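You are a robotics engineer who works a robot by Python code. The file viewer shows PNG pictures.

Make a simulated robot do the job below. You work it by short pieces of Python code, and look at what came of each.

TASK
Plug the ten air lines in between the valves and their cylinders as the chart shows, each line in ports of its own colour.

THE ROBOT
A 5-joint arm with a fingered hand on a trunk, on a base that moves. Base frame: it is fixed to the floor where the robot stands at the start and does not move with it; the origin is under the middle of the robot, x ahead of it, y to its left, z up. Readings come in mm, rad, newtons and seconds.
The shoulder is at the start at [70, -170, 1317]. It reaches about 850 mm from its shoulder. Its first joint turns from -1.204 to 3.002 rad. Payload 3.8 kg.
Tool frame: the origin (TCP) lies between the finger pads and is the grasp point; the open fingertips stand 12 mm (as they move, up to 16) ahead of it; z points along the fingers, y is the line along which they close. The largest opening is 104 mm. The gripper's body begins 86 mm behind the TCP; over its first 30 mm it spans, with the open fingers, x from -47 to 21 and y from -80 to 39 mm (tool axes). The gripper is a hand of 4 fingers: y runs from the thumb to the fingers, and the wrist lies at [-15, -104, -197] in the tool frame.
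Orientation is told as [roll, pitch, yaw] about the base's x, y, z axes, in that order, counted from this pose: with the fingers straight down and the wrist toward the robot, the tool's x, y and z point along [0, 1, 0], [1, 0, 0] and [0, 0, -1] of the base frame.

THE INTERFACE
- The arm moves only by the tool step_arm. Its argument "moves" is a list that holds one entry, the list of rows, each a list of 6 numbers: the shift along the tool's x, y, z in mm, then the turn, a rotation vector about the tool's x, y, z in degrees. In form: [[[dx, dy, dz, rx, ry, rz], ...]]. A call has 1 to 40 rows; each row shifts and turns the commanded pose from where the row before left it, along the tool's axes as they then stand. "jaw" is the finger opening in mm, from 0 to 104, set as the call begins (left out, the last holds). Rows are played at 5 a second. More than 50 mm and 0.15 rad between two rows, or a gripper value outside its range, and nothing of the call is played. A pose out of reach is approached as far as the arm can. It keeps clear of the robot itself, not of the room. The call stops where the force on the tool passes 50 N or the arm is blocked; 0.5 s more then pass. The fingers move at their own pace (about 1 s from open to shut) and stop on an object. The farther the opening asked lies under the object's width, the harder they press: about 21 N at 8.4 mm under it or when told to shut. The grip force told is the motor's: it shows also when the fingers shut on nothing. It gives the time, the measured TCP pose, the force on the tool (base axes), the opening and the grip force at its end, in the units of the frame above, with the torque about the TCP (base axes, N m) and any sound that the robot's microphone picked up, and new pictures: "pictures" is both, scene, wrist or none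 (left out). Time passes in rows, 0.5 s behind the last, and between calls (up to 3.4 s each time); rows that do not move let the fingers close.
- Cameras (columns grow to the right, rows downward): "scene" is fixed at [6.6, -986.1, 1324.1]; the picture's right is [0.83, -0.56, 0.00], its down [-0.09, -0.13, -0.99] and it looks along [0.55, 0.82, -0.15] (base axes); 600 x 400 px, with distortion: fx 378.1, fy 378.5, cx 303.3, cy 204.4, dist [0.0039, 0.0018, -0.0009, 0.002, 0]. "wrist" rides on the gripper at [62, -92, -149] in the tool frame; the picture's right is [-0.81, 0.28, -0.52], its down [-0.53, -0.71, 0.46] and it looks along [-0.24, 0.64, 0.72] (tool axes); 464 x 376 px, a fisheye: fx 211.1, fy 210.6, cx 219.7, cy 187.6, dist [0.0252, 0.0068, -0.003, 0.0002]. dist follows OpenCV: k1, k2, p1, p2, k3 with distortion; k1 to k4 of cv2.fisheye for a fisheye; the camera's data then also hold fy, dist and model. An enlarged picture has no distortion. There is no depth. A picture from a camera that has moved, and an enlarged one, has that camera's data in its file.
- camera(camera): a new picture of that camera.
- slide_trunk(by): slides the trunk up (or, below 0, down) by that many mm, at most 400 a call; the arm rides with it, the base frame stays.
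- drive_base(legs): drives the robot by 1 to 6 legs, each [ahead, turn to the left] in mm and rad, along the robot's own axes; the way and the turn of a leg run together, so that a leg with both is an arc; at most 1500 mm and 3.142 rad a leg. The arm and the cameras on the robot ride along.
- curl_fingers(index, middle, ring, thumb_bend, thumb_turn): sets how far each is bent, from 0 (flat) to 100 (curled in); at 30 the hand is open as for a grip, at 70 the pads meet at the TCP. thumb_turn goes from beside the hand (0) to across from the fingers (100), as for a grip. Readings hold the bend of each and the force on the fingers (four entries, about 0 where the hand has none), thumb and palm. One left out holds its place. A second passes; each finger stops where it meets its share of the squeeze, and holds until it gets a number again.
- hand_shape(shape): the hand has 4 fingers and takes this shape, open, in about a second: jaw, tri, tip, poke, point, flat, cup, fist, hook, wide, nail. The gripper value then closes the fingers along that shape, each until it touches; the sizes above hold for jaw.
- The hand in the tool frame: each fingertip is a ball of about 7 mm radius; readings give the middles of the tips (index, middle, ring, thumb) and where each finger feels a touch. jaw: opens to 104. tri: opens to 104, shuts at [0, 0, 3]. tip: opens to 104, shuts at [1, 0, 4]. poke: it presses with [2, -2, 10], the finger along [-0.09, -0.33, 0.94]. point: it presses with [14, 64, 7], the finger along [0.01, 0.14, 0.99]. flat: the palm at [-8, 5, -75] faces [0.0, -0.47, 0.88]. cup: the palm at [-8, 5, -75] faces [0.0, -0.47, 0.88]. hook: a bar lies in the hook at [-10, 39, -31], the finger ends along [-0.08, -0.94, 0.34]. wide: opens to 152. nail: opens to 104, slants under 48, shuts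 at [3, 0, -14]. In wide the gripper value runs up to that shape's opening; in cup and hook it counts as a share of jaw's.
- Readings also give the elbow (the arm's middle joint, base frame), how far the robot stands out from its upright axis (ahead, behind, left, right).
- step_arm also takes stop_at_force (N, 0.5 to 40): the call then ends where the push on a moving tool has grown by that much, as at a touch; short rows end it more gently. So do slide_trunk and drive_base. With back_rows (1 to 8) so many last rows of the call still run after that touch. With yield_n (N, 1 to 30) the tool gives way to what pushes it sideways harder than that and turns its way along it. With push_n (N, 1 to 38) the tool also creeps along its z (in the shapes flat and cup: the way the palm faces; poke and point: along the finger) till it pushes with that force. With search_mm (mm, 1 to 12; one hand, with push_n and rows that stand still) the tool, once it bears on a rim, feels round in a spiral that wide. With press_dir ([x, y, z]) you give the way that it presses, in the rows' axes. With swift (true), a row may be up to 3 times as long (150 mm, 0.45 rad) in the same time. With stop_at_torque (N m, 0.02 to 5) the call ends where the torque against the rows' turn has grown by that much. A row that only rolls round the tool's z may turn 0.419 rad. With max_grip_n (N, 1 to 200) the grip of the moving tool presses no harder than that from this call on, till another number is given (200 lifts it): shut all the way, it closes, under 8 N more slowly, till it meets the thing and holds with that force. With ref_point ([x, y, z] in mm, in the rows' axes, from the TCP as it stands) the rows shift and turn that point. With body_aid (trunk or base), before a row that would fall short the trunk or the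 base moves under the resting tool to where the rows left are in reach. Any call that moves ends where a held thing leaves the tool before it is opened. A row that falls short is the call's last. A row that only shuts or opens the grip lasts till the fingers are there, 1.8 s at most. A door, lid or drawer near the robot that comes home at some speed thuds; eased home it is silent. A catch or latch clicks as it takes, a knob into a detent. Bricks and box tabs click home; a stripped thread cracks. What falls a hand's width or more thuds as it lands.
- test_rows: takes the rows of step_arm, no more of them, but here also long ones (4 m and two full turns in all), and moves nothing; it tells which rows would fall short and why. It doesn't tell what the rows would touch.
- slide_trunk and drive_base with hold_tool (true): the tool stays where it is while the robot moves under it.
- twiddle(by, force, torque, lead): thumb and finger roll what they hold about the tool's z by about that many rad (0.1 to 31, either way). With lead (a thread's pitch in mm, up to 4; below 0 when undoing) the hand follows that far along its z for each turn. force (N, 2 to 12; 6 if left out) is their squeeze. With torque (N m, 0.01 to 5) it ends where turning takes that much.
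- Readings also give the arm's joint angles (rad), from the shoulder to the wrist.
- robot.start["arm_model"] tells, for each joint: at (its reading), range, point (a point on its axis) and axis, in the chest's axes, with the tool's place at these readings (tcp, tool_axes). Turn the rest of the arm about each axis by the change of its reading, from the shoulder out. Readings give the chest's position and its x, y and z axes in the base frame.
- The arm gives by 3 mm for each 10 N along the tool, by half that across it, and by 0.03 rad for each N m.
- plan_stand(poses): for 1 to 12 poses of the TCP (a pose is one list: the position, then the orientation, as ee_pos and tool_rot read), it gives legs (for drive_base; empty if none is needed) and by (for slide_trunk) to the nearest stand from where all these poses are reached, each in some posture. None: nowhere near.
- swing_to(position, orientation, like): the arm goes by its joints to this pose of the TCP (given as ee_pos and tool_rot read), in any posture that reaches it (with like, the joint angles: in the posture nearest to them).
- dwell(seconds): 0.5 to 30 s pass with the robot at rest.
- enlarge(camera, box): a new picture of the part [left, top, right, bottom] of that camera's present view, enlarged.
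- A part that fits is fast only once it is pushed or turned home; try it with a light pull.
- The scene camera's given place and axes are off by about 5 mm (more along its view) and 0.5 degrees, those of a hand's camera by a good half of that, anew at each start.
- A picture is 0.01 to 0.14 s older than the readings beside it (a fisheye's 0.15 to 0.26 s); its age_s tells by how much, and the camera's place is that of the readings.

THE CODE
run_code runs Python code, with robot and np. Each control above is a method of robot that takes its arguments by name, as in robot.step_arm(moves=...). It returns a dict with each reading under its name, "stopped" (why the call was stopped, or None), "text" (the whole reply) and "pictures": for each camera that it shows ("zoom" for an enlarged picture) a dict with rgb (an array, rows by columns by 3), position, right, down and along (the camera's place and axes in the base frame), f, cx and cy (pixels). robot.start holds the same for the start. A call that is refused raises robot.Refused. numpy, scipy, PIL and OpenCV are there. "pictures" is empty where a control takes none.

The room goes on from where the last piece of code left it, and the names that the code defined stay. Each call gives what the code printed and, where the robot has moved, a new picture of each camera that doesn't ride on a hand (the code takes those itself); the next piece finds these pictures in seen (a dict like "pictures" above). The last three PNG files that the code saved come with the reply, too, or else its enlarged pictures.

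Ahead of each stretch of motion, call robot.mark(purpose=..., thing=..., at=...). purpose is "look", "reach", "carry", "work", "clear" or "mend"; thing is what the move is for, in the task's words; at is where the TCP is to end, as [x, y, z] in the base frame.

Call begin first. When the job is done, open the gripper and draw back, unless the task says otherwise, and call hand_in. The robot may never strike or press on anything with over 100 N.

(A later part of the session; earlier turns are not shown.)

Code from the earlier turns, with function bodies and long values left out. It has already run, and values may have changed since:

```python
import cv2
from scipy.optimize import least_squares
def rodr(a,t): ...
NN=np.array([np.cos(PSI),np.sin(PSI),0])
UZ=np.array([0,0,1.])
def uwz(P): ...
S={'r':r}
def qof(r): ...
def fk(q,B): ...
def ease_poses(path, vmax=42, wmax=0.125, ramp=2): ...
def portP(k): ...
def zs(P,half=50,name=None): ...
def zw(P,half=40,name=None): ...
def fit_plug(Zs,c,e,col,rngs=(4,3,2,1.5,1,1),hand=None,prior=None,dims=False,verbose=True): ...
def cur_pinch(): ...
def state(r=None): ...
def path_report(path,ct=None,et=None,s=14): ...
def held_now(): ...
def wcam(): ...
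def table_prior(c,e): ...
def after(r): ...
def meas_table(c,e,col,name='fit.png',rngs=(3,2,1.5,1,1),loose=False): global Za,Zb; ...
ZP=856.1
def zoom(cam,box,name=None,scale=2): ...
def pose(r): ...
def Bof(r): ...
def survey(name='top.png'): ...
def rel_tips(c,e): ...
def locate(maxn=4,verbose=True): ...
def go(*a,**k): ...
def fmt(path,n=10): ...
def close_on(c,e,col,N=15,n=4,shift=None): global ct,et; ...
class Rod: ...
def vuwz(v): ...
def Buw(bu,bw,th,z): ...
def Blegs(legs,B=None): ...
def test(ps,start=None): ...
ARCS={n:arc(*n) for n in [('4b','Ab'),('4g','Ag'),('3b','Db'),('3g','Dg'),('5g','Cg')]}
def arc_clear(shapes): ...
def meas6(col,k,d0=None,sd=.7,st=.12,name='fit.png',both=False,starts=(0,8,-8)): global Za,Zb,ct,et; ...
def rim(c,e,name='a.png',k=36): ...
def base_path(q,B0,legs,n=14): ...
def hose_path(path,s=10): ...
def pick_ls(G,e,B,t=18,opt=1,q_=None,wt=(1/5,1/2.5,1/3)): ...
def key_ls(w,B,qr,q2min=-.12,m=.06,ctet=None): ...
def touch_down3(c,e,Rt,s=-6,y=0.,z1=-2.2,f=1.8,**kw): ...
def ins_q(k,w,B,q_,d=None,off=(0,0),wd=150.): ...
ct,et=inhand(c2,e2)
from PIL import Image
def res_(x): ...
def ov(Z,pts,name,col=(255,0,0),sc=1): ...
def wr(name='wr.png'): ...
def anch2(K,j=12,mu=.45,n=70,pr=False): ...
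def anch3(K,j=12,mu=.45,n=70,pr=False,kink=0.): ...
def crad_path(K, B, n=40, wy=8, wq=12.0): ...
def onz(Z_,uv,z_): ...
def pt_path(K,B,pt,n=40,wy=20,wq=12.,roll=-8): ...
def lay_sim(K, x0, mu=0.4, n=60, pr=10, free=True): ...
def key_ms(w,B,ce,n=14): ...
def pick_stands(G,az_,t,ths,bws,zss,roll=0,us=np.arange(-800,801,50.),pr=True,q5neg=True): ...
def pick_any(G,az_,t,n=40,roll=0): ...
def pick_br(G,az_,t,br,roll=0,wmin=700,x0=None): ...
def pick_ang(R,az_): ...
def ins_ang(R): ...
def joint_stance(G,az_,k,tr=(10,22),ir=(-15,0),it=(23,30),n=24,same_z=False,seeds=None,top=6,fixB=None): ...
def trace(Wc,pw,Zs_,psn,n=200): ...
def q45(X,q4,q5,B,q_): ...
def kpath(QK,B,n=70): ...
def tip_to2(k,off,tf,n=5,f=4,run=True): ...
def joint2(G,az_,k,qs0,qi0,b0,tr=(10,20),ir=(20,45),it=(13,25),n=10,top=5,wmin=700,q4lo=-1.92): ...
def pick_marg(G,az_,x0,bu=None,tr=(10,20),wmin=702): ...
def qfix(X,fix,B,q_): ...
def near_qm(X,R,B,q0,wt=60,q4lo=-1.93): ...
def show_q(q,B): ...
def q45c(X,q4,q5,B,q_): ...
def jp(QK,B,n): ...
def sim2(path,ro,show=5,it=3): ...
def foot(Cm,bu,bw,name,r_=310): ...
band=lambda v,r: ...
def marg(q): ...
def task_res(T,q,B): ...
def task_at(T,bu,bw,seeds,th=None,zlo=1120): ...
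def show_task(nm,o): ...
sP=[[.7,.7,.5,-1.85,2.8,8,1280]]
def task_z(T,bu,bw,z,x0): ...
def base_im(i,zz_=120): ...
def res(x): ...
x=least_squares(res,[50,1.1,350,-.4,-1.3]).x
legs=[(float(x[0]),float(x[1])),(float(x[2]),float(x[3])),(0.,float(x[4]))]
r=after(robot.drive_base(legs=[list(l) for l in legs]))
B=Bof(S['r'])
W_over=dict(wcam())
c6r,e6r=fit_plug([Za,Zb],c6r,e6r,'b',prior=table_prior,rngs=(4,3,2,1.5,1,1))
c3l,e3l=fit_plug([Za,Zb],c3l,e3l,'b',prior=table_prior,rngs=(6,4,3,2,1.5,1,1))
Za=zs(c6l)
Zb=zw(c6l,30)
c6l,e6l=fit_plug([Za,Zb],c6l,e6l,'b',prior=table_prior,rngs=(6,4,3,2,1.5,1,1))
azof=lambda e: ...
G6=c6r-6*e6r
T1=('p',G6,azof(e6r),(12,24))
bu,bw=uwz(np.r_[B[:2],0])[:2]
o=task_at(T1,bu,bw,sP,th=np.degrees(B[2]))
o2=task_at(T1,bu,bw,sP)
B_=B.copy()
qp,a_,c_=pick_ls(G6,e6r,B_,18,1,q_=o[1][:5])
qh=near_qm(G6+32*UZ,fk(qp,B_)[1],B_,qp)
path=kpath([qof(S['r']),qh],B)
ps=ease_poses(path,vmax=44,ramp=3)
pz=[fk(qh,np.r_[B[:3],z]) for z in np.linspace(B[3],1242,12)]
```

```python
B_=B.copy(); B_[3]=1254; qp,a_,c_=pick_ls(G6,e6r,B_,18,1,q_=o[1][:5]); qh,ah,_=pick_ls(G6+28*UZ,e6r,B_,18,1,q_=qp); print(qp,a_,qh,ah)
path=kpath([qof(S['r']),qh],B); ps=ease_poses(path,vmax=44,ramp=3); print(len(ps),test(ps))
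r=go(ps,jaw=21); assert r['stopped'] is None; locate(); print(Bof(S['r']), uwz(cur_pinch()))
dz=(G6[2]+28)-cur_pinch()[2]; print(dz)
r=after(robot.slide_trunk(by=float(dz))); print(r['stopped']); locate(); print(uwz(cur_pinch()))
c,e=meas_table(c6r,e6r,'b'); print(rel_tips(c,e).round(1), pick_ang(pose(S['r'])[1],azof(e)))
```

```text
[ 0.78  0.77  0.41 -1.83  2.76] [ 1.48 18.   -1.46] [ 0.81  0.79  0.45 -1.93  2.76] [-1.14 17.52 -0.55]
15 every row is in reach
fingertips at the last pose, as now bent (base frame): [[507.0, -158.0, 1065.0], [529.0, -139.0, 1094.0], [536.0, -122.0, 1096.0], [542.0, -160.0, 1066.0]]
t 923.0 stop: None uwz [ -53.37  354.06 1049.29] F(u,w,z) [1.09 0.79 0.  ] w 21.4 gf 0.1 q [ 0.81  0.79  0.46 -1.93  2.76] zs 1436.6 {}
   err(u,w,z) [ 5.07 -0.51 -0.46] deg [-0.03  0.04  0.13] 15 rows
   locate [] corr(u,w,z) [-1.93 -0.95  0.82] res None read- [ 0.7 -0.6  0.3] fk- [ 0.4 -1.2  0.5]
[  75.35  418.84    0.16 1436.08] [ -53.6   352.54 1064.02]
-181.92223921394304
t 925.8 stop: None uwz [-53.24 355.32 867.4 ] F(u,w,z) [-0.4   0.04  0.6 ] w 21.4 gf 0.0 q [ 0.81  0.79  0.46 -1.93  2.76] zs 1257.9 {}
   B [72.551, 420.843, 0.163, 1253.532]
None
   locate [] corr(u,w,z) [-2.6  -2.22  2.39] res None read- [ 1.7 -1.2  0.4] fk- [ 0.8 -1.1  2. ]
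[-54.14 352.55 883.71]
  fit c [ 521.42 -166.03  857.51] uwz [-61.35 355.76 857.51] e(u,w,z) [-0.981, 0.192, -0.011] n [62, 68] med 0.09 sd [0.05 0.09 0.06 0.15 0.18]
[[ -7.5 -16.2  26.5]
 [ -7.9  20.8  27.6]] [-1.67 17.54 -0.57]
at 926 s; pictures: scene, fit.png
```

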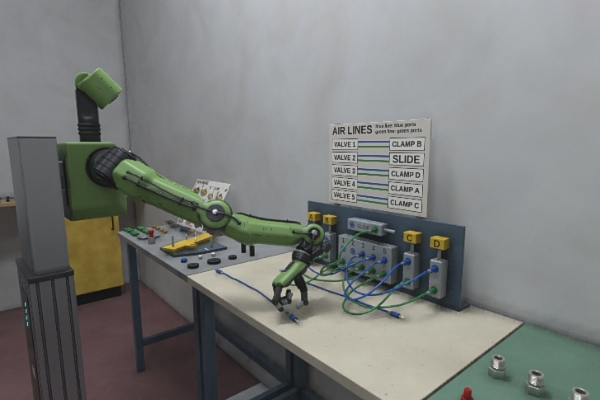

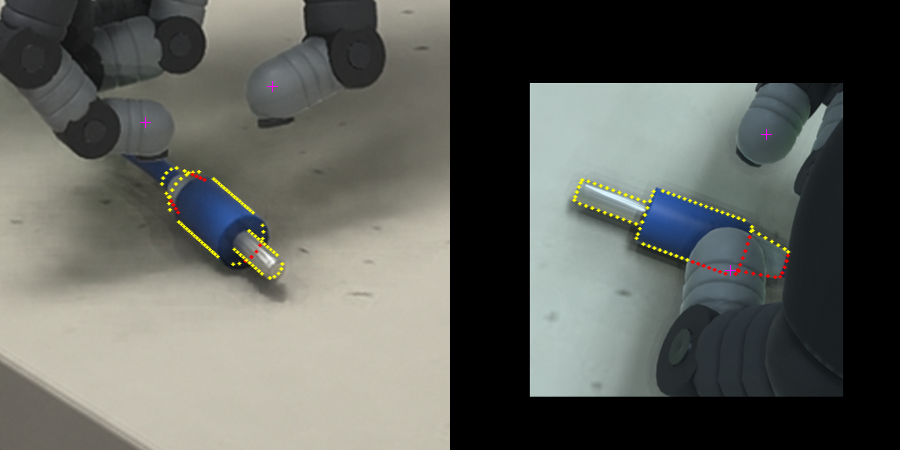

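```python
B=Bof(S['r']); qp,a_,_=pick_ls(c-6*e-2*UZ,e,B,18,1,q_=qof(S['r'])); print(qp,a_)
T=touch_down3(c,e,fk(qp,B)[1]); print(S['r']['stopped']); c,e=meas_table(c,e,'b'); print(rel_tips(c,e).round(1), pick_ang(pose(S['r'])[1],azof(e)))
```

```text
[ 0.78  0.77  0.42 -1.83  2.75] [ 1.27 18.   -1.25]
t 928.4 stop: stopped in row 10: the force on the tool changed by as much as was asked; the commanded pose now lies on the row's line, as far along as the tool got uwz [-55.55 357.57 840.84] F(u,w,z) [ 0.2  -0.02  1.3 ] w 21.6 gf 0.1 q [ 0.78  0.77  0.42 -1.84  2.75] zs 1257.9 {}
   err(u,w,z) [ 1.4   2.14 -0.5 ] deg [ 0.25  0.25 -0.34] 12 rows
   tips [3.6, 17.6, -14.0] [2.5, -19.3, -15.2] ff [0.8, 0.0, 0.0, 0.0, 0.0, 0.0] bend [72.0, 93.0, 95.0, 50.0, 100.0] touch [[-2.8, 22.0, -6.9], None, None, None] T [-0.02, 0.1, 0.02]
   locate [] corr(u,w,z) [-0.98 -1.42  1.89] res None read- [ 0.8 -0.4  0.2] fk- [ 0.7 -0.4  1.7]
   tips [[-5.2, -19.1, -0.7], [-7.2, 17.7, 0.7]]
stopped in row 10: the force on the tool changed by as much as was asked; the commanded pose now lies on the row's line, as far along as the tool got
  fit c [ 522.16 -166.52  856.73] uwz [-61.92 355.08 856.73] e(u,w,z) [-0.981, 0.192, -0.009] n [72, 77] med 0.1 sd [0.06 0.07 0.07 0.15 0.19]
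[[ -5.6 -19.9   0.1]
 [ -7.6  17.    1.4]] [ 0.84 17.7  -0.84]
at 928 s; pictures: scene, fit.png
```

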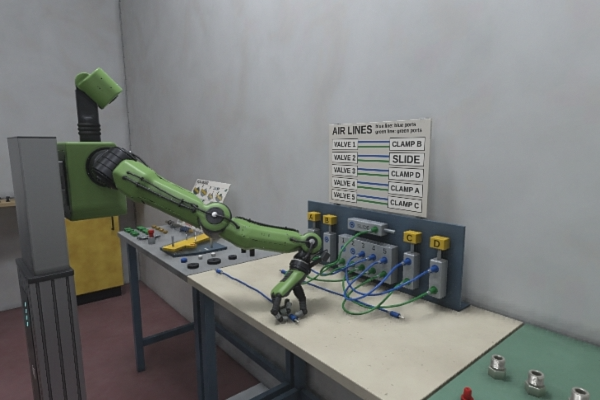

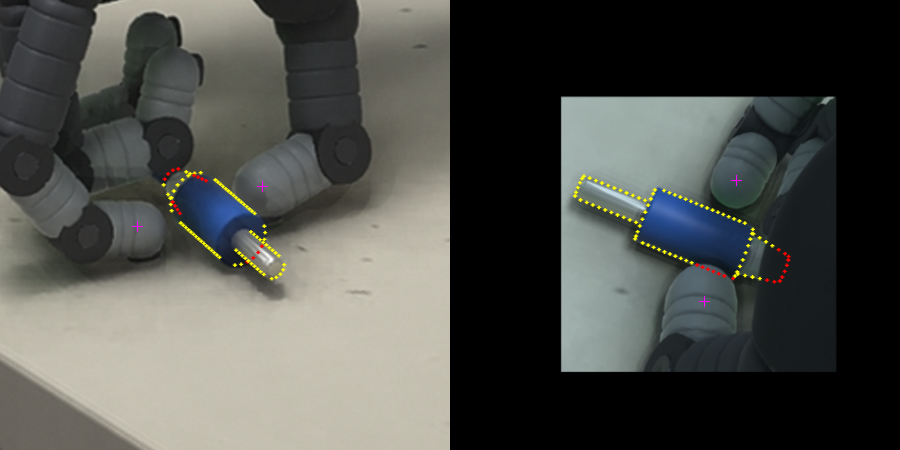

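```python
c,e=close_on(c,e,'b',N=16); print(S['r']['stopped'])
```

```text
t 930.1 stop: None uwz [-56.18 357.19 840.94] F(u,w,z) [-0.67  0.28  0.7 ] w 9.7 gf 7.5 q [ 0.78  0.77  0.41 -1.84  2.75] zs 1257.9 {}
   err(u,w,z) [ 0.35  1.04 -1.79] deg [-0.02 -0.12  0.02] 4 rows
   tips [3.0, 10.6, -13.8] [3.3, -12.5, -15.6] ff [5.9, 0.0, 0.0, 0.0, 5.7, 0.0] bend [74.0, 99.0, 100.0, 50.0, 100.0] touch [[2.6, 6.5, -14.4], None, None, [3.7, -8.4, -15.6]] T [-0.01, -0.01, 0.02]
   locate [] corr(u,w,z) [-0.99 -1.27  1.95] res None read- [ 0.4 -0.9  0.3] fk- [1.  0.1 1.6]
  fit c [ 520.56 -166.99  857.16] uwz [-62.21 356.72 857.16] e(u,w,z) [-0.985, 0.173, -0.006] n [52, 61] med 0.11 sd [0.08 0.08 0.1  0.19 0.23]
   s,y,d [-6.6  0.6  0.6] et [ 0.95 -0.    0.31] [[-6.5, -10.9, -0.4], [-6.7, 12.1, 1.8]]
None
at 930 s; pictures: scene, fit.png
```

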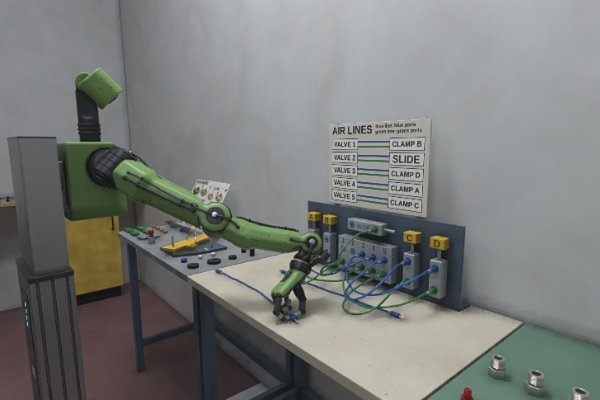

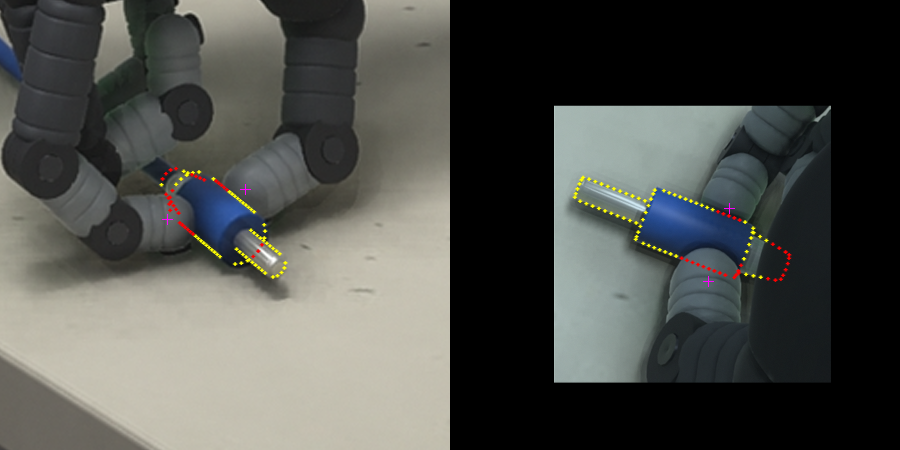

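```python
B=Bof(S['r']); bu,bw=uwz(np.r_[B[:2],0])[:2]; print(bu,bw,np.degrees(B[2]),B[3])
for z in (1254,1220):
  for th in (18,21,24,27,30,33):
    B_=Buw(bu,bw,th,z); q_=ins_q('2b',-15,B_,np.array([.6,.85,1,-1.3,1.65])); print(z,th,np.round(ins_ang(fk(q_,B_)[1]),1))
```

```text
567.0611913147143 735.801262893437 9.357767981902118 1256.2684907806583
   ins [ 1.1   0.72  0.37 -1.14  1.32] off 0.9 y [-0.98 -0.   -0.21] z [ 0.2  -0.32 -0.92]
1254 18 [ 0.1 18.9 12.2]
   ins [ 0.97  0.77  0.53 -1.2   1.37] off 0.0 y [-0.99  0.   -0.13] z [ 0.12 -0.31 -0.94]
1254 21 [-0.2 18.1  7.3]
   ins [ 0.82  0.83  0.69 -1.24  1.44] off 0.0 y [-1.    0.   -0.03] z [ 0.03 -0.31 -0.95]
1254 24 [-0.2 18.1  1.6]
   ins [ 0.69  0.89  0.78 -1.26  1.52] off 0.0 y [-1.    0.    0.06] z [-0.06 -0.31 -0.95]
1254 27 [-0.2 18.1 -3.4]
   ins [ 0.56  0.95  0.85 -1.27  1.6 ] off 0.0 y [-0.99  0.    0.15] z [-0.14 -0.31 -0.94]
1254 30 [-0.2 18.1 -8.4]
   ins [ 0.43  1.01  0.9  -1.27  1.68] off 0.0 y [-0.97  0.    0.23] z [-0.22 -0.31 -0.92]
1254 33 [ -0.2  18.1 -13.4]
   ins [ 1.15  0.73  0.42 -1.24  1.29] off 0.3 y [-0.97  0.   -0.23] z [ 0.22 -0.32 -0.92]
1220 18 [-0.1 18.4 13.1]
   ins [ 0.97  0.79  0.65 -1.31  1.36] off 0.0 y [-0.99  0.   -0.11] z [ 0.1  -0.31 -0.94]
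1220 21 [-0.2 18.1  6.4]
   ins [ 0.83  0.85  0.77 -1.33  1.42] off 0.0 y [-1.    0.   -0.01] z [ 0.01 -0.31 -0.95]
1220 24 [-0.2 18.1  0.7]
   ins [ 0.7   0.92  0.86 -1.34  1.49] off 0.0 y [-1.    0.    0.08] z [-0.08 -0.31 -0.95]
1220 27 [-0.2 18.1 -4.7]
   ins [ 0.57  0.99  0.93 -1.34  1.57] off 0.0 y [-0.98  0.    0.18] z [-0.17 -0.31 -0.94]
1220 30 [ -0.2  18.1 -10.1]
   ins [ 0.43  1.05  0.98 -1.34  1.67] off 0.0 y [-0.96  0.    0.27] z [-0.26 -0.31 -0.92]
1220 33 [ -0.2  18.1 -15.6]
at 930 s; pictures: none, as the robot has not moved
```

```python
B1=Blegs([(0,np.radians(28.5)-B[2])],B); q0=qof(S['r']); qi=ins_q('2b',-15,B1,np.array([.6,.9,.8,-1.3,1.55])); print(np.round(ins_ang(fk(qi,B1)[1]),1))
for X in ((-55,345,940),(-45,340,1010),(-30,340,1040)):
    print(X)
    for q4_,q5_ in ((-1.9,2.7),(-1.9,2.4),(-1.9,2.1),(-1.9,1.8),(-1.7,2.4),(-1.7,2.1),(-1.7,1.8)):
        q_=q45c(X,q4_,q5_,B,q0); show_q(q_,B)
```

```text
ins [ 0.63  0.92  0.81 -1.26  1.55] off 0.0 y [-0.99  0.    0.1 ] z [-0.1  -0.31 -0.95]
[-0.2 18.1 -5.8]
(-55, 345, 940)
    [-77. 330. 925.] az,el [167.  -4.] roll -7 [ 0.96  0.83  0.38 -1.9   2.7 ]
    [-78. 329. 924.] az,el [-179.  -13.] roll -4 [ 0.96  0.85  0.38 -1.9   2.4 ]
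    [-77. 330. 925.] az,el [-166.  -22.] roll -4 [ 0.96  0.87  0.38 -1.9   2.1 ]
    [-73. 333. 927.] az,el [-151.  -30.] roll -6 [ 0.97  0.88  0.38 -1.9   1.8 ]
    [-105.  311.  905.] az,el [-173.   -6.] roll -10 [ 0.92  0.85  0.38 -1.7   2.4 ]
    [-104.  312.  906.] az,el [-159.  -14.] roll -8 [ 0.92  0.86  0.38 -1.7   2.1 ]
    [-101.  314.  908.] az,el [-145.  -22.] roll -8 [ 0.93  0.88  0.38 -1.7   1.8 ]
(-45, 340, 1010)
    [-95. 304. 982.] az,el [166.  -5.] roll -15 [ 1.11  0.88  0.38 -1.9   2.7 ]
    [-96. 304. 982.] az,el [-180.  -12.] roll -13 [ 1.11  0.9   0.38 -1.9   2.4 ]
    [-95. 305. 983.] az,el [-165.  -19.] roll -12 [ 1.11  0.91  0.38 -1.9   2.1 ]
    [-91. 307. 985.] az,el [-149.  -25.] roll -13 [ 1.11  0.93  0.38 -1.9   1.8 ]
    [-124.  284.  966.] az,el [-175.   -4.] roll -18 [ 1.07  0.89  0.38 -1.7   2.4 ]
    [-123.  285.  967.] az,el [-160.  -10.] roll -15 [ 1.07  0.91  0.38 -1.7   2.1 ]
    [-120.  287.  969.] az,el [-145.  -16.] roll -14 [ 1.07  0.92  0.38 -1.7   1.8 ]
(-30, 340, 1040)
    [ -98.  290. 1006.] az,el [166.  -6.] roll -19 [ 1.18  0.89  0.38 -1.9   2.7 ]
    [ -98.  290. 1006.] az,el [-179.  -12.] roll -17 [ 1.18  0.9   0.38 -1.9   2.4 ]
    [ -97.  291. 1006.] az,el [-164.  -18.] roll -16 [ 1.18  0.92  0.38 -1.9   2.1 ]
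    [ -93.  293. 1008.] az,el [-148.  -23.] roll -17 [ 1.18  0.94  0.38 -1.9   1.8 ]
    [-127.  269.  991.] az,el [-175.   -4.] roll -22 [ 1.13  0.9   0.38 -1.7   2.4 ]
    [-126.  270.  992.] az,el [-160.   -9.] roll -19 [ 1.13  0.92  0.38 -1.7   2.1 ]
    [-122.  272.  994.] az,el [-144.  -14.] roll -18 [ 1.14  0.93  0.38 -1.7   1.8 ]
at 930 s; pictures: none, as the robot has not moved
```

```python
for w_ in ((-20,330,1010,205,0),(-20,330,1010,220,0),(-40,330,1000,230,0),(-60,330,1020,200,0),(-60,330,1020,215,0),(-90,330,1050,200,0)):
    print(w_)
    for qr in (q0,np.array([.6,.9,1.3,-1.8,2.2])):
        q_,d_,a_=key_ls(w_,B,qr,m=.04); print('  ',round(d_),round(a_),end=''); show_q(q_,B)
for q3_ in (.38,.6,.8,1.,1.2,1.4,1.6): q_=np.array([1.0-.5*(q3_-.38),.85,q3_,-1.9,2.4]); print(q3_,round(np.linalg.norm(fk(q_,B)[0]+fk(q_,B)[1]@ct-np.r_[B[:2],B[3]]-rodr(UZ,B[2])@[70,-170,0])),end=''); show_q(q_,B)
```

```text
(-20, 330, 1010, 205, 0)
   48 65    [-56. 305. 993.] az,el [-98. -37.] roll -25 [ 1.13  0.92  0.39 -1.92  0.99]
   7 39    [ -23.  326. 1006.] az,el [-130.   31.] roll 7 [-0.13  1.11  1.9  -1.92  2.74]
(-20, 330, 1010, 220, 0)
   43 60    [-53. 307. 995.] az,el [-89. -38.] roll -27 [ 1.14  0.92  0.39 -1.92  0.86]
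   5 29    [ -23.  327. 1007.] az,el [-116.   17.] roll 20 [-0.16  1.15  1.91 -1.92  2.4 ]
(-40, 330, 1000, 230, 0)
   30 46    [-63. 314. 990.] az,el [-101.  -38.] roll -23 [ 1.12  0.93  0.39 -1.92  1.03]
   3 16    [-42. 329. 998.] az,el [-116.    8.] roll 23 [-0.08  1.12  1.8  -1.92  2.19]
(-60, 330, 1020, 200, 0)
   38 40    [ -90.  310. 1007.] az,el [-132.  -30.] roll -18 [ 1.16  0.96  0.39 -1.92  1.49]
   7 38    [ -64.  326. 1016.] az,el [-134.   28.] roll 10 [-0.02  1.11  1.73 -1.92  2.62]
(-60, 330, 1020, 215, 0)
   32 41    [ -85.  313. 1010.] az,el [-119.  -33.] roll -21 [ 1.16  0.97  0.39 -1.92  1.27]
   5 27    [ -64.  327. 1017.] az,el [-122.   15.] roll 21 [-0.04  1.14  1.75 -1.92  2.3 ]
(-90, 330, 1050, 200, 0)
   30 29    [-115.  315. 1041.] az,el [-143.  -24.] roll -20 [ 1.23  1.01  0.39 -1.92  1.64]
   8 36    [ -96.  325. 1046.] az,el [-132.   23.] roll 16 [ 0.06  1.15  1.64 -1.92  2.41]
0.38 669    [-77. 317. 935.] az,el [-179.  -13.] roll -6 [ 1.    0.85  0.38 -1.9   2.4 ]
0.6 682    [-91. 297. 951.] az,el [-173.   -5.] roll -9 [ 0.89  0.85  0.6  -1.9   2.4 ]
0.8 687    [-94. 278. 966.] az,el [-167.    1.] roll -10 [ 0.79  0.85  0.8  -1.9   2.4 ]
1.0 686    [-86. 260. 981.] az,el [-161.    7.] roll -10 [ 0.69  0.85  1.   -1.9   2.4 ]
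1.2 677    [-68. 244. 994.] az,el [-154.   13.] roll -10 [ 0.59  0.85  1.2  -1.9   2.4 ]
1.4 662    [ -40.  232. 1006.] az,el [-146.   18.] roll -9 [ 0.49  0.85  1.4  -1.9   2.4 ]
1.6 640    [  -5.  225. 1015.] az,el [-138.   22.] roll -9 [ 0.39  0.85  1.6  -1.9   2.4 ]
at 930 s; pictures: none, as the robot has not moved
```

```python
def rod_from(c_,mid,cf):
    return Rod([uwz(c_)]+mid+[uwz(cf)],EI=2.4e6,mu=.4)
ro0=rod_from(c,[[-35,351,853],[60,335,852],[160,322,852],[260,318,852],[350,319,852],[390,323,854]],c6l)
for _ in range(3): ro0.step(uwz(c),vuwz(e),it=22)
print(ro0.far(),np.round(ro0.x[::4]).astype(int).tolist())
def plot_sh(sh,name='a.png',every=3):
    im=np.full((720,1100,3),255,np.uint8); f=lambda p:(int((560-p[0])*1.1),int((p[1]+30)*1.1))
    cv2.rectangle(im,f((462,-20)),f((-440,430)),(0,0,0),1)
    for n_,x in ARCS.items(): cv2.polylines(im,[np.array([f(p) for p in x])],False,(0,170,0) if n_[0][1]=='g' else (120,160,255),2)
    for i,x in enumerate(sh):
        if i%every==0 or i==len(sh)-1: g=i/(len(sh)-1); col=(int(255*g),0,int(255*(1-g))); cv2.polylines(im,[np.array([f(p) for p in x])],False,col,1+(i==len(sh)-1)); cv2.circle(im,f(x[0]),4,col,-1); cv2.circle(im,f(x[-2]),4,col,1)
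    Image.fromarray(im).save(name)
def carry_try(K1,K3,name='a.png'):
    p1=jp([q0]+K1,B,24); pb=base_path(K1[-1],B,[(0,B1[2]-B[2])],10)[0]; p3=jp([K1[-1]]+K3+[qi],B1,16); path=p1+pb[1:]+p3[1:]
    ro,sh=sim2(path,ro0,show=8); print('   far',ro.far(),'max w',max(x[:,1].max() for x in sh).round(),'max u',max(x[:,0].max() for x in sh).round()); hose_path(path,9); path_report(path[3:],ct,et,9); arc_clear(sh); plot_sh(sh,name); return ro,sh
qa=np.array([.8,.8,.46,-1.87,2.72]); 
for X,q4_,q5_,nm in (((-105,320,1060),-1.85,2.1,'a.png'),((-70,325,1040),-1.88,2.15,'b.png')):
    qk=q45c(X,q4_,q5_,B,np.array([.3,1.1,1.5,-1.9,2.2])); show_q(qk,B); show_q(qk,B1); qm=q45c((62,95,985),-1.5,1.7,B1,(qk+qi)/2); show_q(qm,B1)
    carry_try([qa,qk],[qm],nm)
```

```text
([416, 325, 856], 3) [[-62, 357, 857], [15, 343, 855], [86, 331, 852], [157, 323, 852], [229, 318, 852], [302, 319, 852], [374, 323, 854]]
    [-105.  320. 1060.] az,el [-118.   10.] roll 28 [ 0.02  1.23  1.64 -1.85  2.1 ]
    [  69.  123. 1060.] az,el [-99.  10.] roll 28 [ 0.02  1.23  1.64 -1.85  2.1 ]
    [ 62.  95. 985.] az,el [-80. -10.] roll 29 [-0.01  1.15  1.49 -1.5   1.7 ]
   [-62, 357, 857] az,el 170 0 M(y,z) [0, 5] mid [175, 321, 852]
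   [-109, 342, 921] az,el 175 3 M(y,z) [3, 15] mid [123, 330, 861]
   [-154, 343, 985] az,el -172 11 M(y,z) [-2, 18] mid [61, 347, 882]
   [-161, 338, 1045] az,el -148 18 M(y,z) [-15, 18] mid [26, 375, 910]
   [-89, 295, 1060] az,el -115 9 M(y,z) [-18, 21] mid [34, 405, 910]
   [24, 161, 1060] az,el -103 9 M(y,z) [1, 24] mid [47, 343, 920]
   [72, 98, 1014] az,el -83 -4 M(y,z) [-5, 25] mid [56, 295, 906]
   [39, 77, 959] az,el -80 -9 M(y,z) [-9, 22] mid [51, 289, 881]
   [46, 16, 954] az,el -90 0 M(y,z) [3, 9] mid [74, 237, 886]
   far ([269, 359, 856], 18) max w 412.0 max u 429.0
   hand-hose {'3bDb': (1, 1, 37, 46)}
[[-113, 351, 891], [-157, 342, 945], [-189, 338, 1003], [-186, 322, 1055], [-119, 293, 1065], [-26, 174, 1065], [70, 84, 1053], [68, 65, 983], [38, 37, 953]]
min clr wall 14 table 34 plugs -2 tip w min -15 z min 891
   arcs 4bAb:2@46 4gAg:47@46 3bDb:32@45 3gDg:59@45 5gCg:117@45 5bCb:104@44 2gSg:10@45 1gBg:41@47
    [ -70.  325. 1040.] az,el [-113.    8.] roll 30 [-0.11  1.24  1.78 -1.88  2.15]
    [ 100.  139. 1040.] az,el [-93.   8.] roll 30 [-0.11  1.24  1.78 -1.88  2.15]
    [ 62.  95. 985.] az,el [-80. -10.] roll 29 [-0.01  1.15  1.49 -1.5   1.7 ]
   [-62, 357, 857] az,el 170 0 M(y,z) [0, 5] mid [175, 321, 852]
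   [-108, 343, 921] az,el 174 3 M(y,z) [3, 15] mid [123, 330, 861]
   [-153, 345, 984] az,el -172 12 M(y,z) [-3, 17] mid [62, 349, 880]
   [-149, 338, 1041] az,el -145 19 M(y,z) [-16, 17] mid [37, 378, 905]
   [-54, 302, 1040] az,el -110 7 M(y,z) [-13, 21] mid [54, 428, 897]
   [57, 175, 1040] az,el -97 7 M(y,z) [3, 22] mid [64, 366, 912]
   [83, 107, 1005] az,el -82 -6 M(y,z) [-8, 24] mid [74, 308, 902]
   [34, 74, 967] az,el -81 -8 M(y,z) [-15, 21] mid [72, 279, 883]
   [46, 16, 954] az,el -90 0 M(y,z) [-2, 8] mid [94, 233, 888]
   far ([287, 362, 856], 24) max w 434.0 max u 429.0
   hand-hose {'3bDb': (2, 1, 37, 46)}
[[-112, 352, 890], [-156, 344, 944], [-186, 340, 1003], [-173, 322, 1051], [-82, 297, 1044], [10, 185, 1044], [98, 99, 1032], [72, 67, 984], [33, 34, 960]]
min clr wall 14 table 33 plugs -2 tip w min -15 z min 890
   arcs 4bAb:2@46 4gAg:47@46 3bDb:30@44 3gDg:60@45 5gCg:122@45 5bCb:106@44 2gSg:16@45 1gBg:30@47
at 930 s; pictures: a.png, b.png
```

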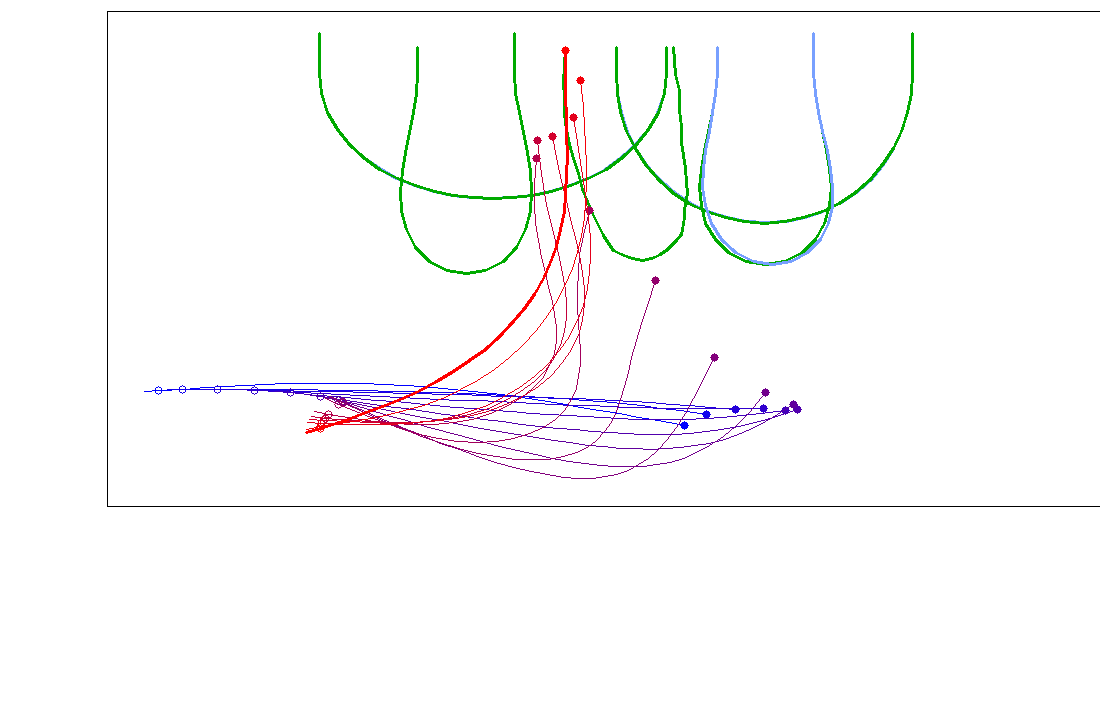

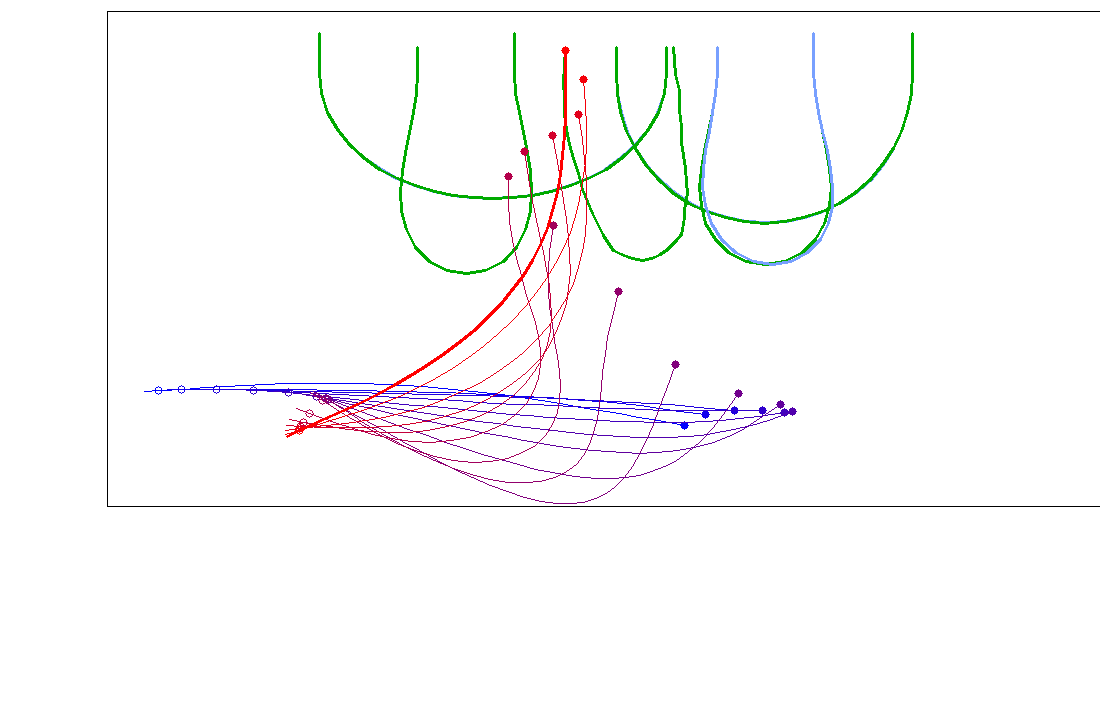

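```python
qi=ins_q('2b',15,B1,np.array([.6,.9,.8,-1.3,1.55])); print(np.round(ins_ang(fk(qi,B1)[1]),1))
def stem_clear(path):
    T=np.array([uwz(p+R@(ct+et*s_)) for p,R in path for s_ in (0,15,31)]); out={}
    for n_,x in ARCS.items():
        xa=np.concatenate([x[:-1]+(x[1:]-x[:-1])*f for f in (0,.33,.67)]); d_=np.linalg.norm(T[:,None]-xa[None],axis=2).min()-10
        if d_<30: out[n_[0]+n_[1]]=int(d_)
    print('   plug-hose',out)
def carry_try(K1,K3,name='a.png'):
    p1=jp([q0]+K1,B,24); pb=base_path(K1[-1],B,[(0,B1[2]-B[2])],10)[0]; p3=jp([K1[-1]]+K3+[qi],B1,16); path=p1+pb[1:]+p3[1:]
    ro,sh=sim2(path,ro0,show=8); print('   far',ro.far(),'max w',max(x[:,1].max() for x in sh).round(),'max u',max(x[:,0].max() for x in sh).round()); hose_path(path,9); stem_clear(path); path_report(path[3:],ct,et,9); arc_clear(sh); plot_sh(sh,name); return ro,sh
for qb,qk,nm in ((np.array([.76,.86,.85,-1.91,2.55]),np.array([.36,1.05,1.5,-1.9,2.3]),'a.png'),(np.array([.76,.86,.85,-1.91,2.55]),np.array([.22,1.08,1.62,-1.9,2.3]),'b.png')):
    show_q(qb,B); show_q(qk,B); show_q(qk,B1); qm=q45c((60,85,985),-1.55,1.75,B1,(qk+qi)/2); show_q(qm,B1)
    carry_try([qb,qk],[qm],nm)
```

```text
ins [ 0.38  0.97  1.07 -1.36  1.69] off 0.0 y [-0.97  0.    0.22] z [-0.21 -0.31 -0.93]
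[ -0.2  18.1 -12.9]
    [-100.  283.  975.] az,el [-174.    7.] roll -12 [ 0.76  0.86  0.85 -1.91  2.55]
    [ -94.  278. 1067.] az,el [-138.   22.] roll 4 [ 0.36  1.05  1.5  -1.9   2.3 ]
    [  92.   86. 1067.] az,el [-119.   22.] roll 4 [ 0.36  1.05  1.5  -1.9   2.3 ]
    [ 60.  85. 985.] az,el [-88.  -4.] roll 23 [ 0.14  1.08  1.39 -1.55  1.75]
   [-62, 357, 857] az,el 170 0 M(y,z) [0, 5] mid [175, 321, 852]
   [-78, 322, 902] az,el 176 0 M(y,z) [3, 14] mid [157, 319, 857]
   [-100, 283, 973] az,el -173 6 M(y,z) [4, 19] mid [119, 304, 879]
   [-113, 274, 1034] az,el -159 16 M(y,z) [-2, 19] mid [84, 313, 906]
   [-77, 254, 1067] az,el -136 22 M(y,z) [-6, 21] mid [75, 332, 907]
   [46, 123, 1067] az,el -123 22 M(y,z) [13, 22] mid [96, 282, 902]
   [77, 95, 1014] az,el -99 6 M(y,z) [3, 23] mid [108, 286, 888]
   [57, 82, 982] az,el -86 -4 M(y,z) [-14, 21] mid [111, 279, 886]
   [46, 46, 954] az,el -90 0 M(y,z) [-11, 14] mid [118, 250, 876]
   far ([330, 350, 856], 15) max w 357.0 max u 429.0
   hand-hose {}
   plug-hose {}
[[-99, 344, 876], [-116, 310, 924], [-133, 274, 990], [-140, 264, 1043], [-115, 259, 1078], [-16, 141, 1078], [77, 63, 1060], [69, 63, 999], [54, 46, 976]]
min clr wall 23 table 20 plugs 16 tip w min 15 z min 876
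   arcs 4bAb:3@47 4gAg:48@47 3bDb:46@46 3gDg:66@47 5gCg:127@8 5bCb:102@11 2gSg:34@47 1gBg:26@47
    [-100.  283.  975.] az,el [-174.    7.] roll -12 [ 0.76  0.86  0.85 -1.91  2.55]
    [ -77.  287. 1055.] az,el [-131.   22.] roll 10 [ 0.22  1.08  1.62 -1.9   2.3 ]
    [ 106.  100. 1055.] az,el [-112.   22.] roll 10 [ 0.22  1.08  1.62 -1.9   2.3 ]
    [ 60.  85. 985.] az,el [-88.  -4.] roll 23 [ 0.14  1.08  1.39 -1.55  1.75]
   [-62, 357, 857] az,el 170 0 M(y,z) [0, 5] mid [175, 321, 852]
   [-77, 323, 901] az,el 176 0 M(y,z) [3, 14] mid [158, 320, 856]
   [-100, 282, 976] az,el -173 6 M(y,z) [4, 19] mid [117, 303, 881]
   [-112, 278, 1034] az,el -156 18 M(y,z) [-4, 19] mid [83, 319, 904]
   [-60, 263, 1055] az,el -128 21 M(y,z) [-7, 20] mid [81, 355, 896]
   [60, 136, 1055] az,el -115 21 M(y,z) [12, 21] mid [100, 307, 898]
   [96, 92, 1017] az,el -95 6 M(y,z) [2, 23] mid [114, 287, 893]
   [53, 83, 980] az,el -87 -4 M(y,z) [-15, 21] mid [111, 279, 885]
   [46, 46, 954] az,el -90 0 M(y,z) [-10, 14] mid [118, 250, 876]
   far ([332, 346, 856], 13) max w 358.0 max u 429.0
   hand-hose {'3bDb': (14, 1, 54, 46)}
   plug-hose {}
[[-97, 345, 874], [-116, 310, 924], [-133, 272, 994], [-138, 267, 1044], [-96, 265, 1066], [2, 151, 1066], [97, 70, 1053], [83, 58, 1004], [49, 48, 973]]
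min clr wall 23 table 18 plugs 16 tip w min 15 z min 874
   arcs 4bAb:3@47 4gAg:48@47 3bDb:45@46 3gDg:66@47 5gCg:128@8 5bCb:103@11 2gSg:34@47 1gBg:26@47
at 930 s; pictures: a.png, b.png
```

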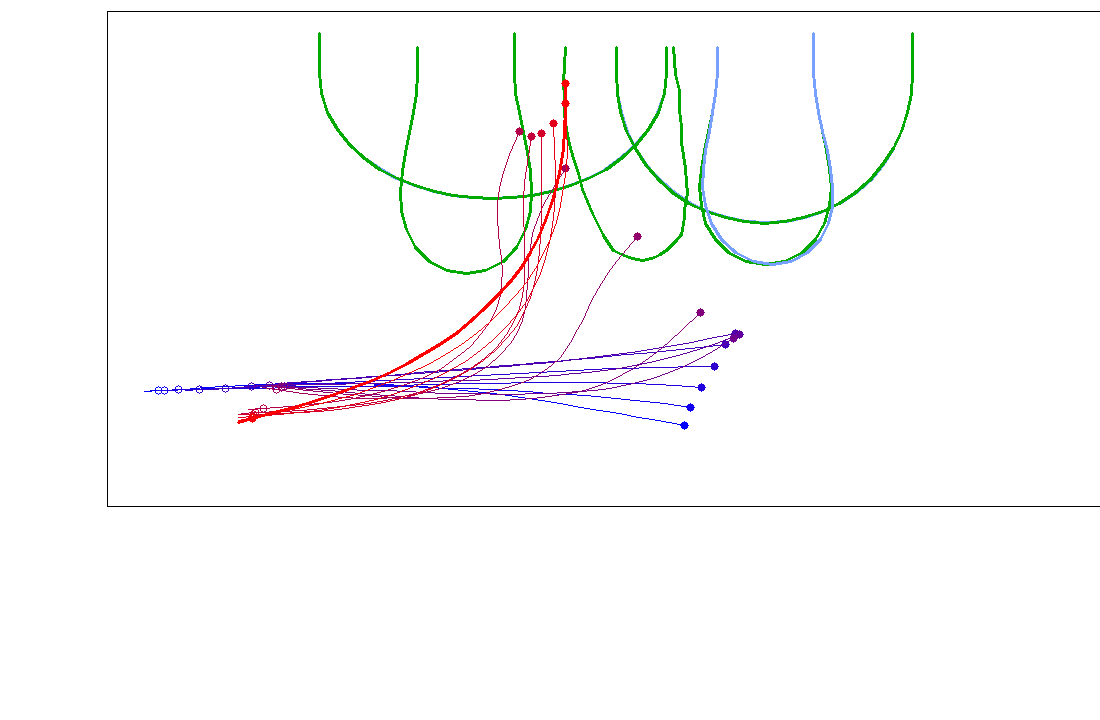

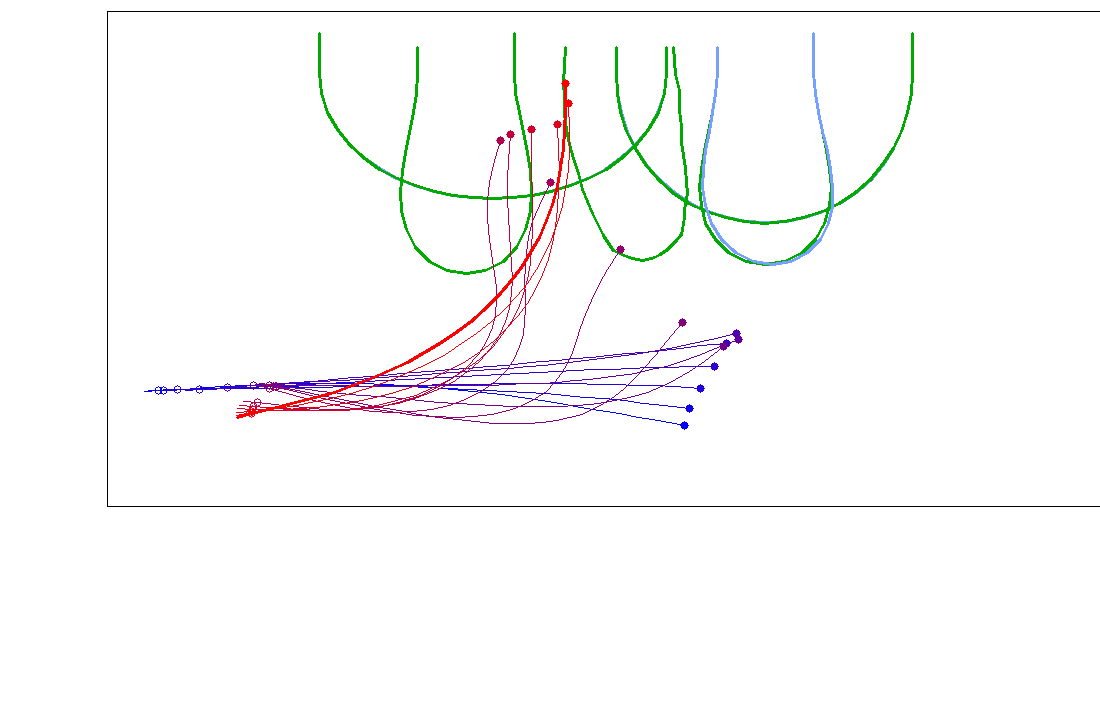

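```python
qb=np.array([.76,.86,.85,-1.90,2.55]); qk=np.array([.22,1.08,1.62,-1.89,2.28]); show_q(qk,B)
path=kpath([qof(S['r']),qb,qk],B); ps=ease_poses(path,vmax=26,wmax=.1,ramp=3); print(len(ps),test(ps)); fmt(ps,12)
robot.mark(purpose="carry",thing="blue air line plug to valve 2 blue port",at=[float(v) for v in portP('2b')-NN*45])
r=go(ps,max_grip_n=16); state(); print(r['stopped']); Zs=survey('top.png'); c_,e_=held_now(); Zb=zw(c_,34,'b.png')
```

```text
[ -77.  285. 1054.] az,el [-129.   21.] roll 10 [ 0.22  1.08  1.62 -1.89  2.28]
18 every row is in reach
fingertips at the last pose, as now bent (base frame): [[584.0, -178.0, 1055.0], [566.0, -142.0, 1078.0], [554.0, -130.0, 1073.0], [598.0, -159.0, 1052.0]]
    [[-56, 351, 861], [-59, 343, 870], [-64, 333, 883], [-72, 320, 902], [-79, 309, 922], [-86, 298, 942], [-92, 287, 962], [-97, 277, 984], [-102, 273, 1004], [-106, 274, 1018], [-107, 277, 1028], [-105, 280, 1035], [-101, 283, 1041], [-96, 286, 1045], [-88, 288, 1048], [-81, 289, 1050], [-76, 289, 1051], [-73, 290, 1052], [-73, 290, 1052]]
t 934.2 stop: None uwz [ -81.04  286.52 1039.  ] F(u,w,z) [ 0.17 -0.32 -1.  ] w 9.5 gf 7.3 q [ 0.22  1.08  1.62 -1.89  2.28] zs 1257.9 {}
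   err(u,w,z) [-1.5   0.17 -0.57] deg [-0.12 -0.08  0.04] 18 rows
   tips [3.0, 10.6, -13.8] [3.3, -12.5, -15.6] ff [5.6, 0.1, 0.0, 0.0, 5.5, 0.0] bend [74.0, 100.0, 100.0, 50.0, 100.0] touch [[3.9, 6.0, -13.5], None, None, [2.3, -8.2, -13.8]] T [0.0, -0.01, 0.0]
None
at 934 s; pictures: scene, top.png, b.png
```

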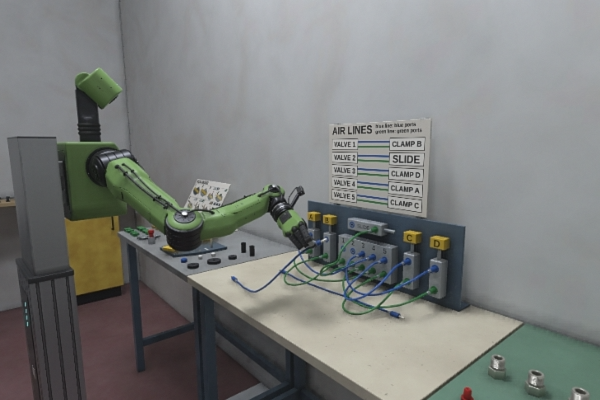

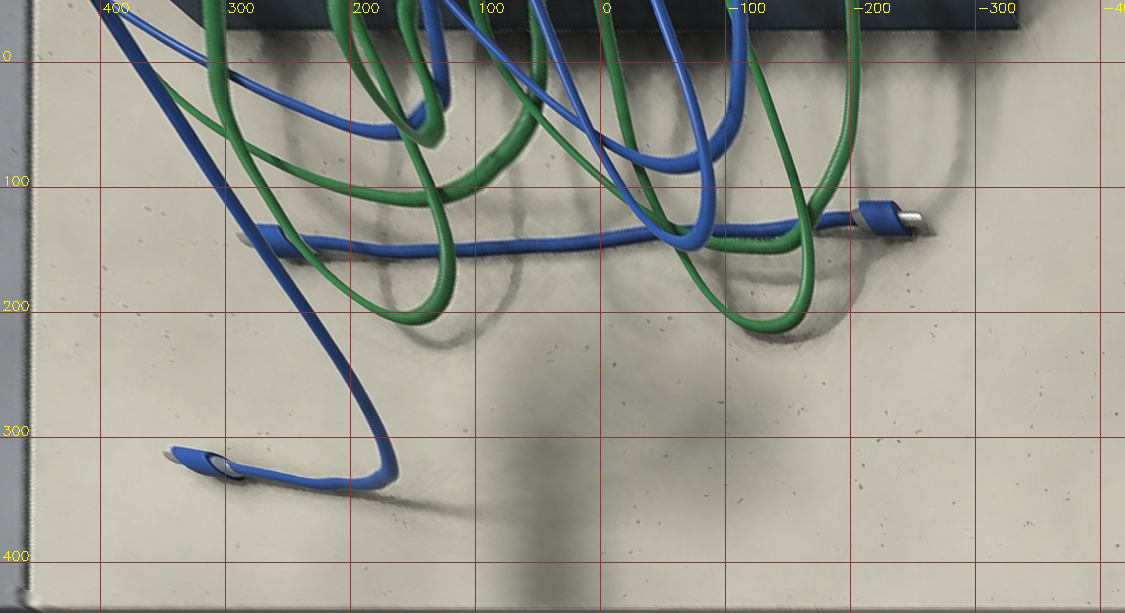

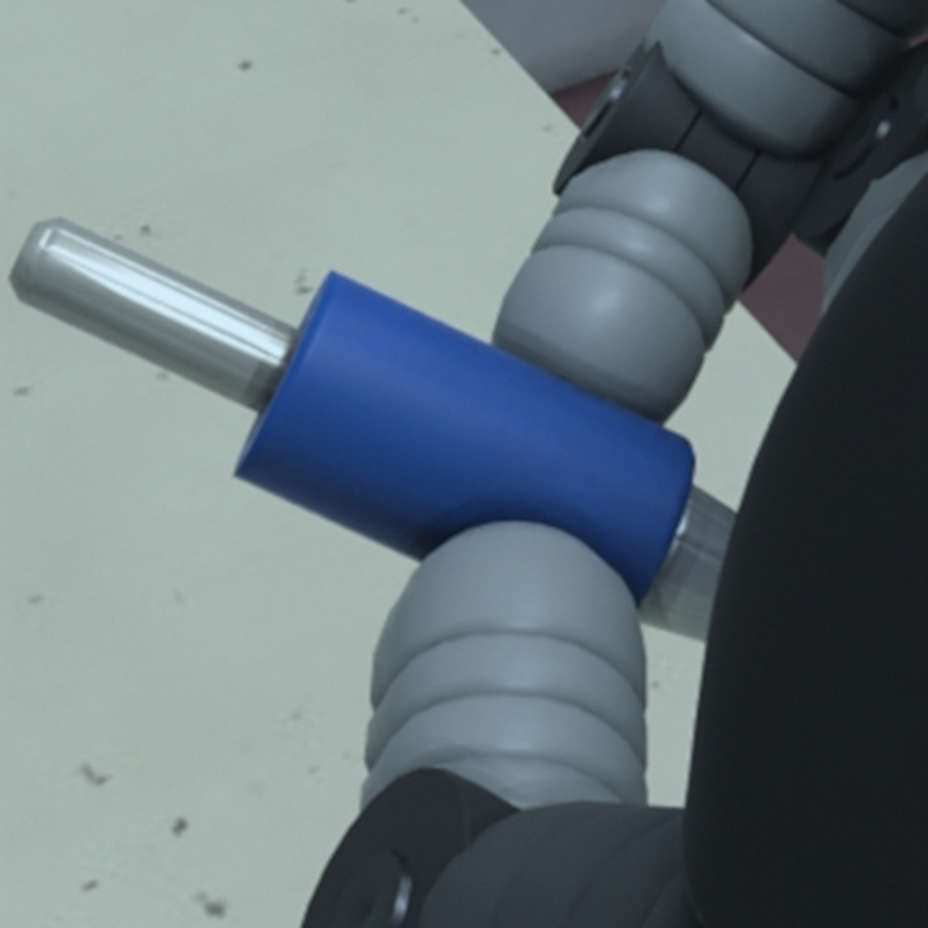

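```python
locate(); c,e=meas6('b','2b',d0=1,both=True); print(np.degrees(np.arctan2(et[2],et[0]))); rim(c,e)
```

```text
locate [] corr(u,w,z) [-0.85 -1.32  2.11] res None read- [ 1.3 -0.9 -0.1] fk- [0.1 0.2 2.2]
   et [0.97 0.   0.23] e [-0.56 -0.7   0.44] off-axis 45.6 s,y,d [-6.4  0.7  2.1] TIP [-142.94  262.02  115.08]
   et [0.97 0.   0.23] e [-0.56 -0.7   0.44] off-axis 45.6 s,y,d [-6.4  0.6  2.1] TIP [-142.94  262.03  115.07]
   et [0.97 0.   0.23] e [-0.56 -0.7   0.44] off-axis 45.6 s,y,d [-6.4  0.7  2.1] TIP [-142.93  262.02  115.07]
13.22095272976723
   model angle to camera 2.7 -> sagitta 11.7 px (4.40 px/deg)
at 934 s; pictures: fit.png, a.png
```

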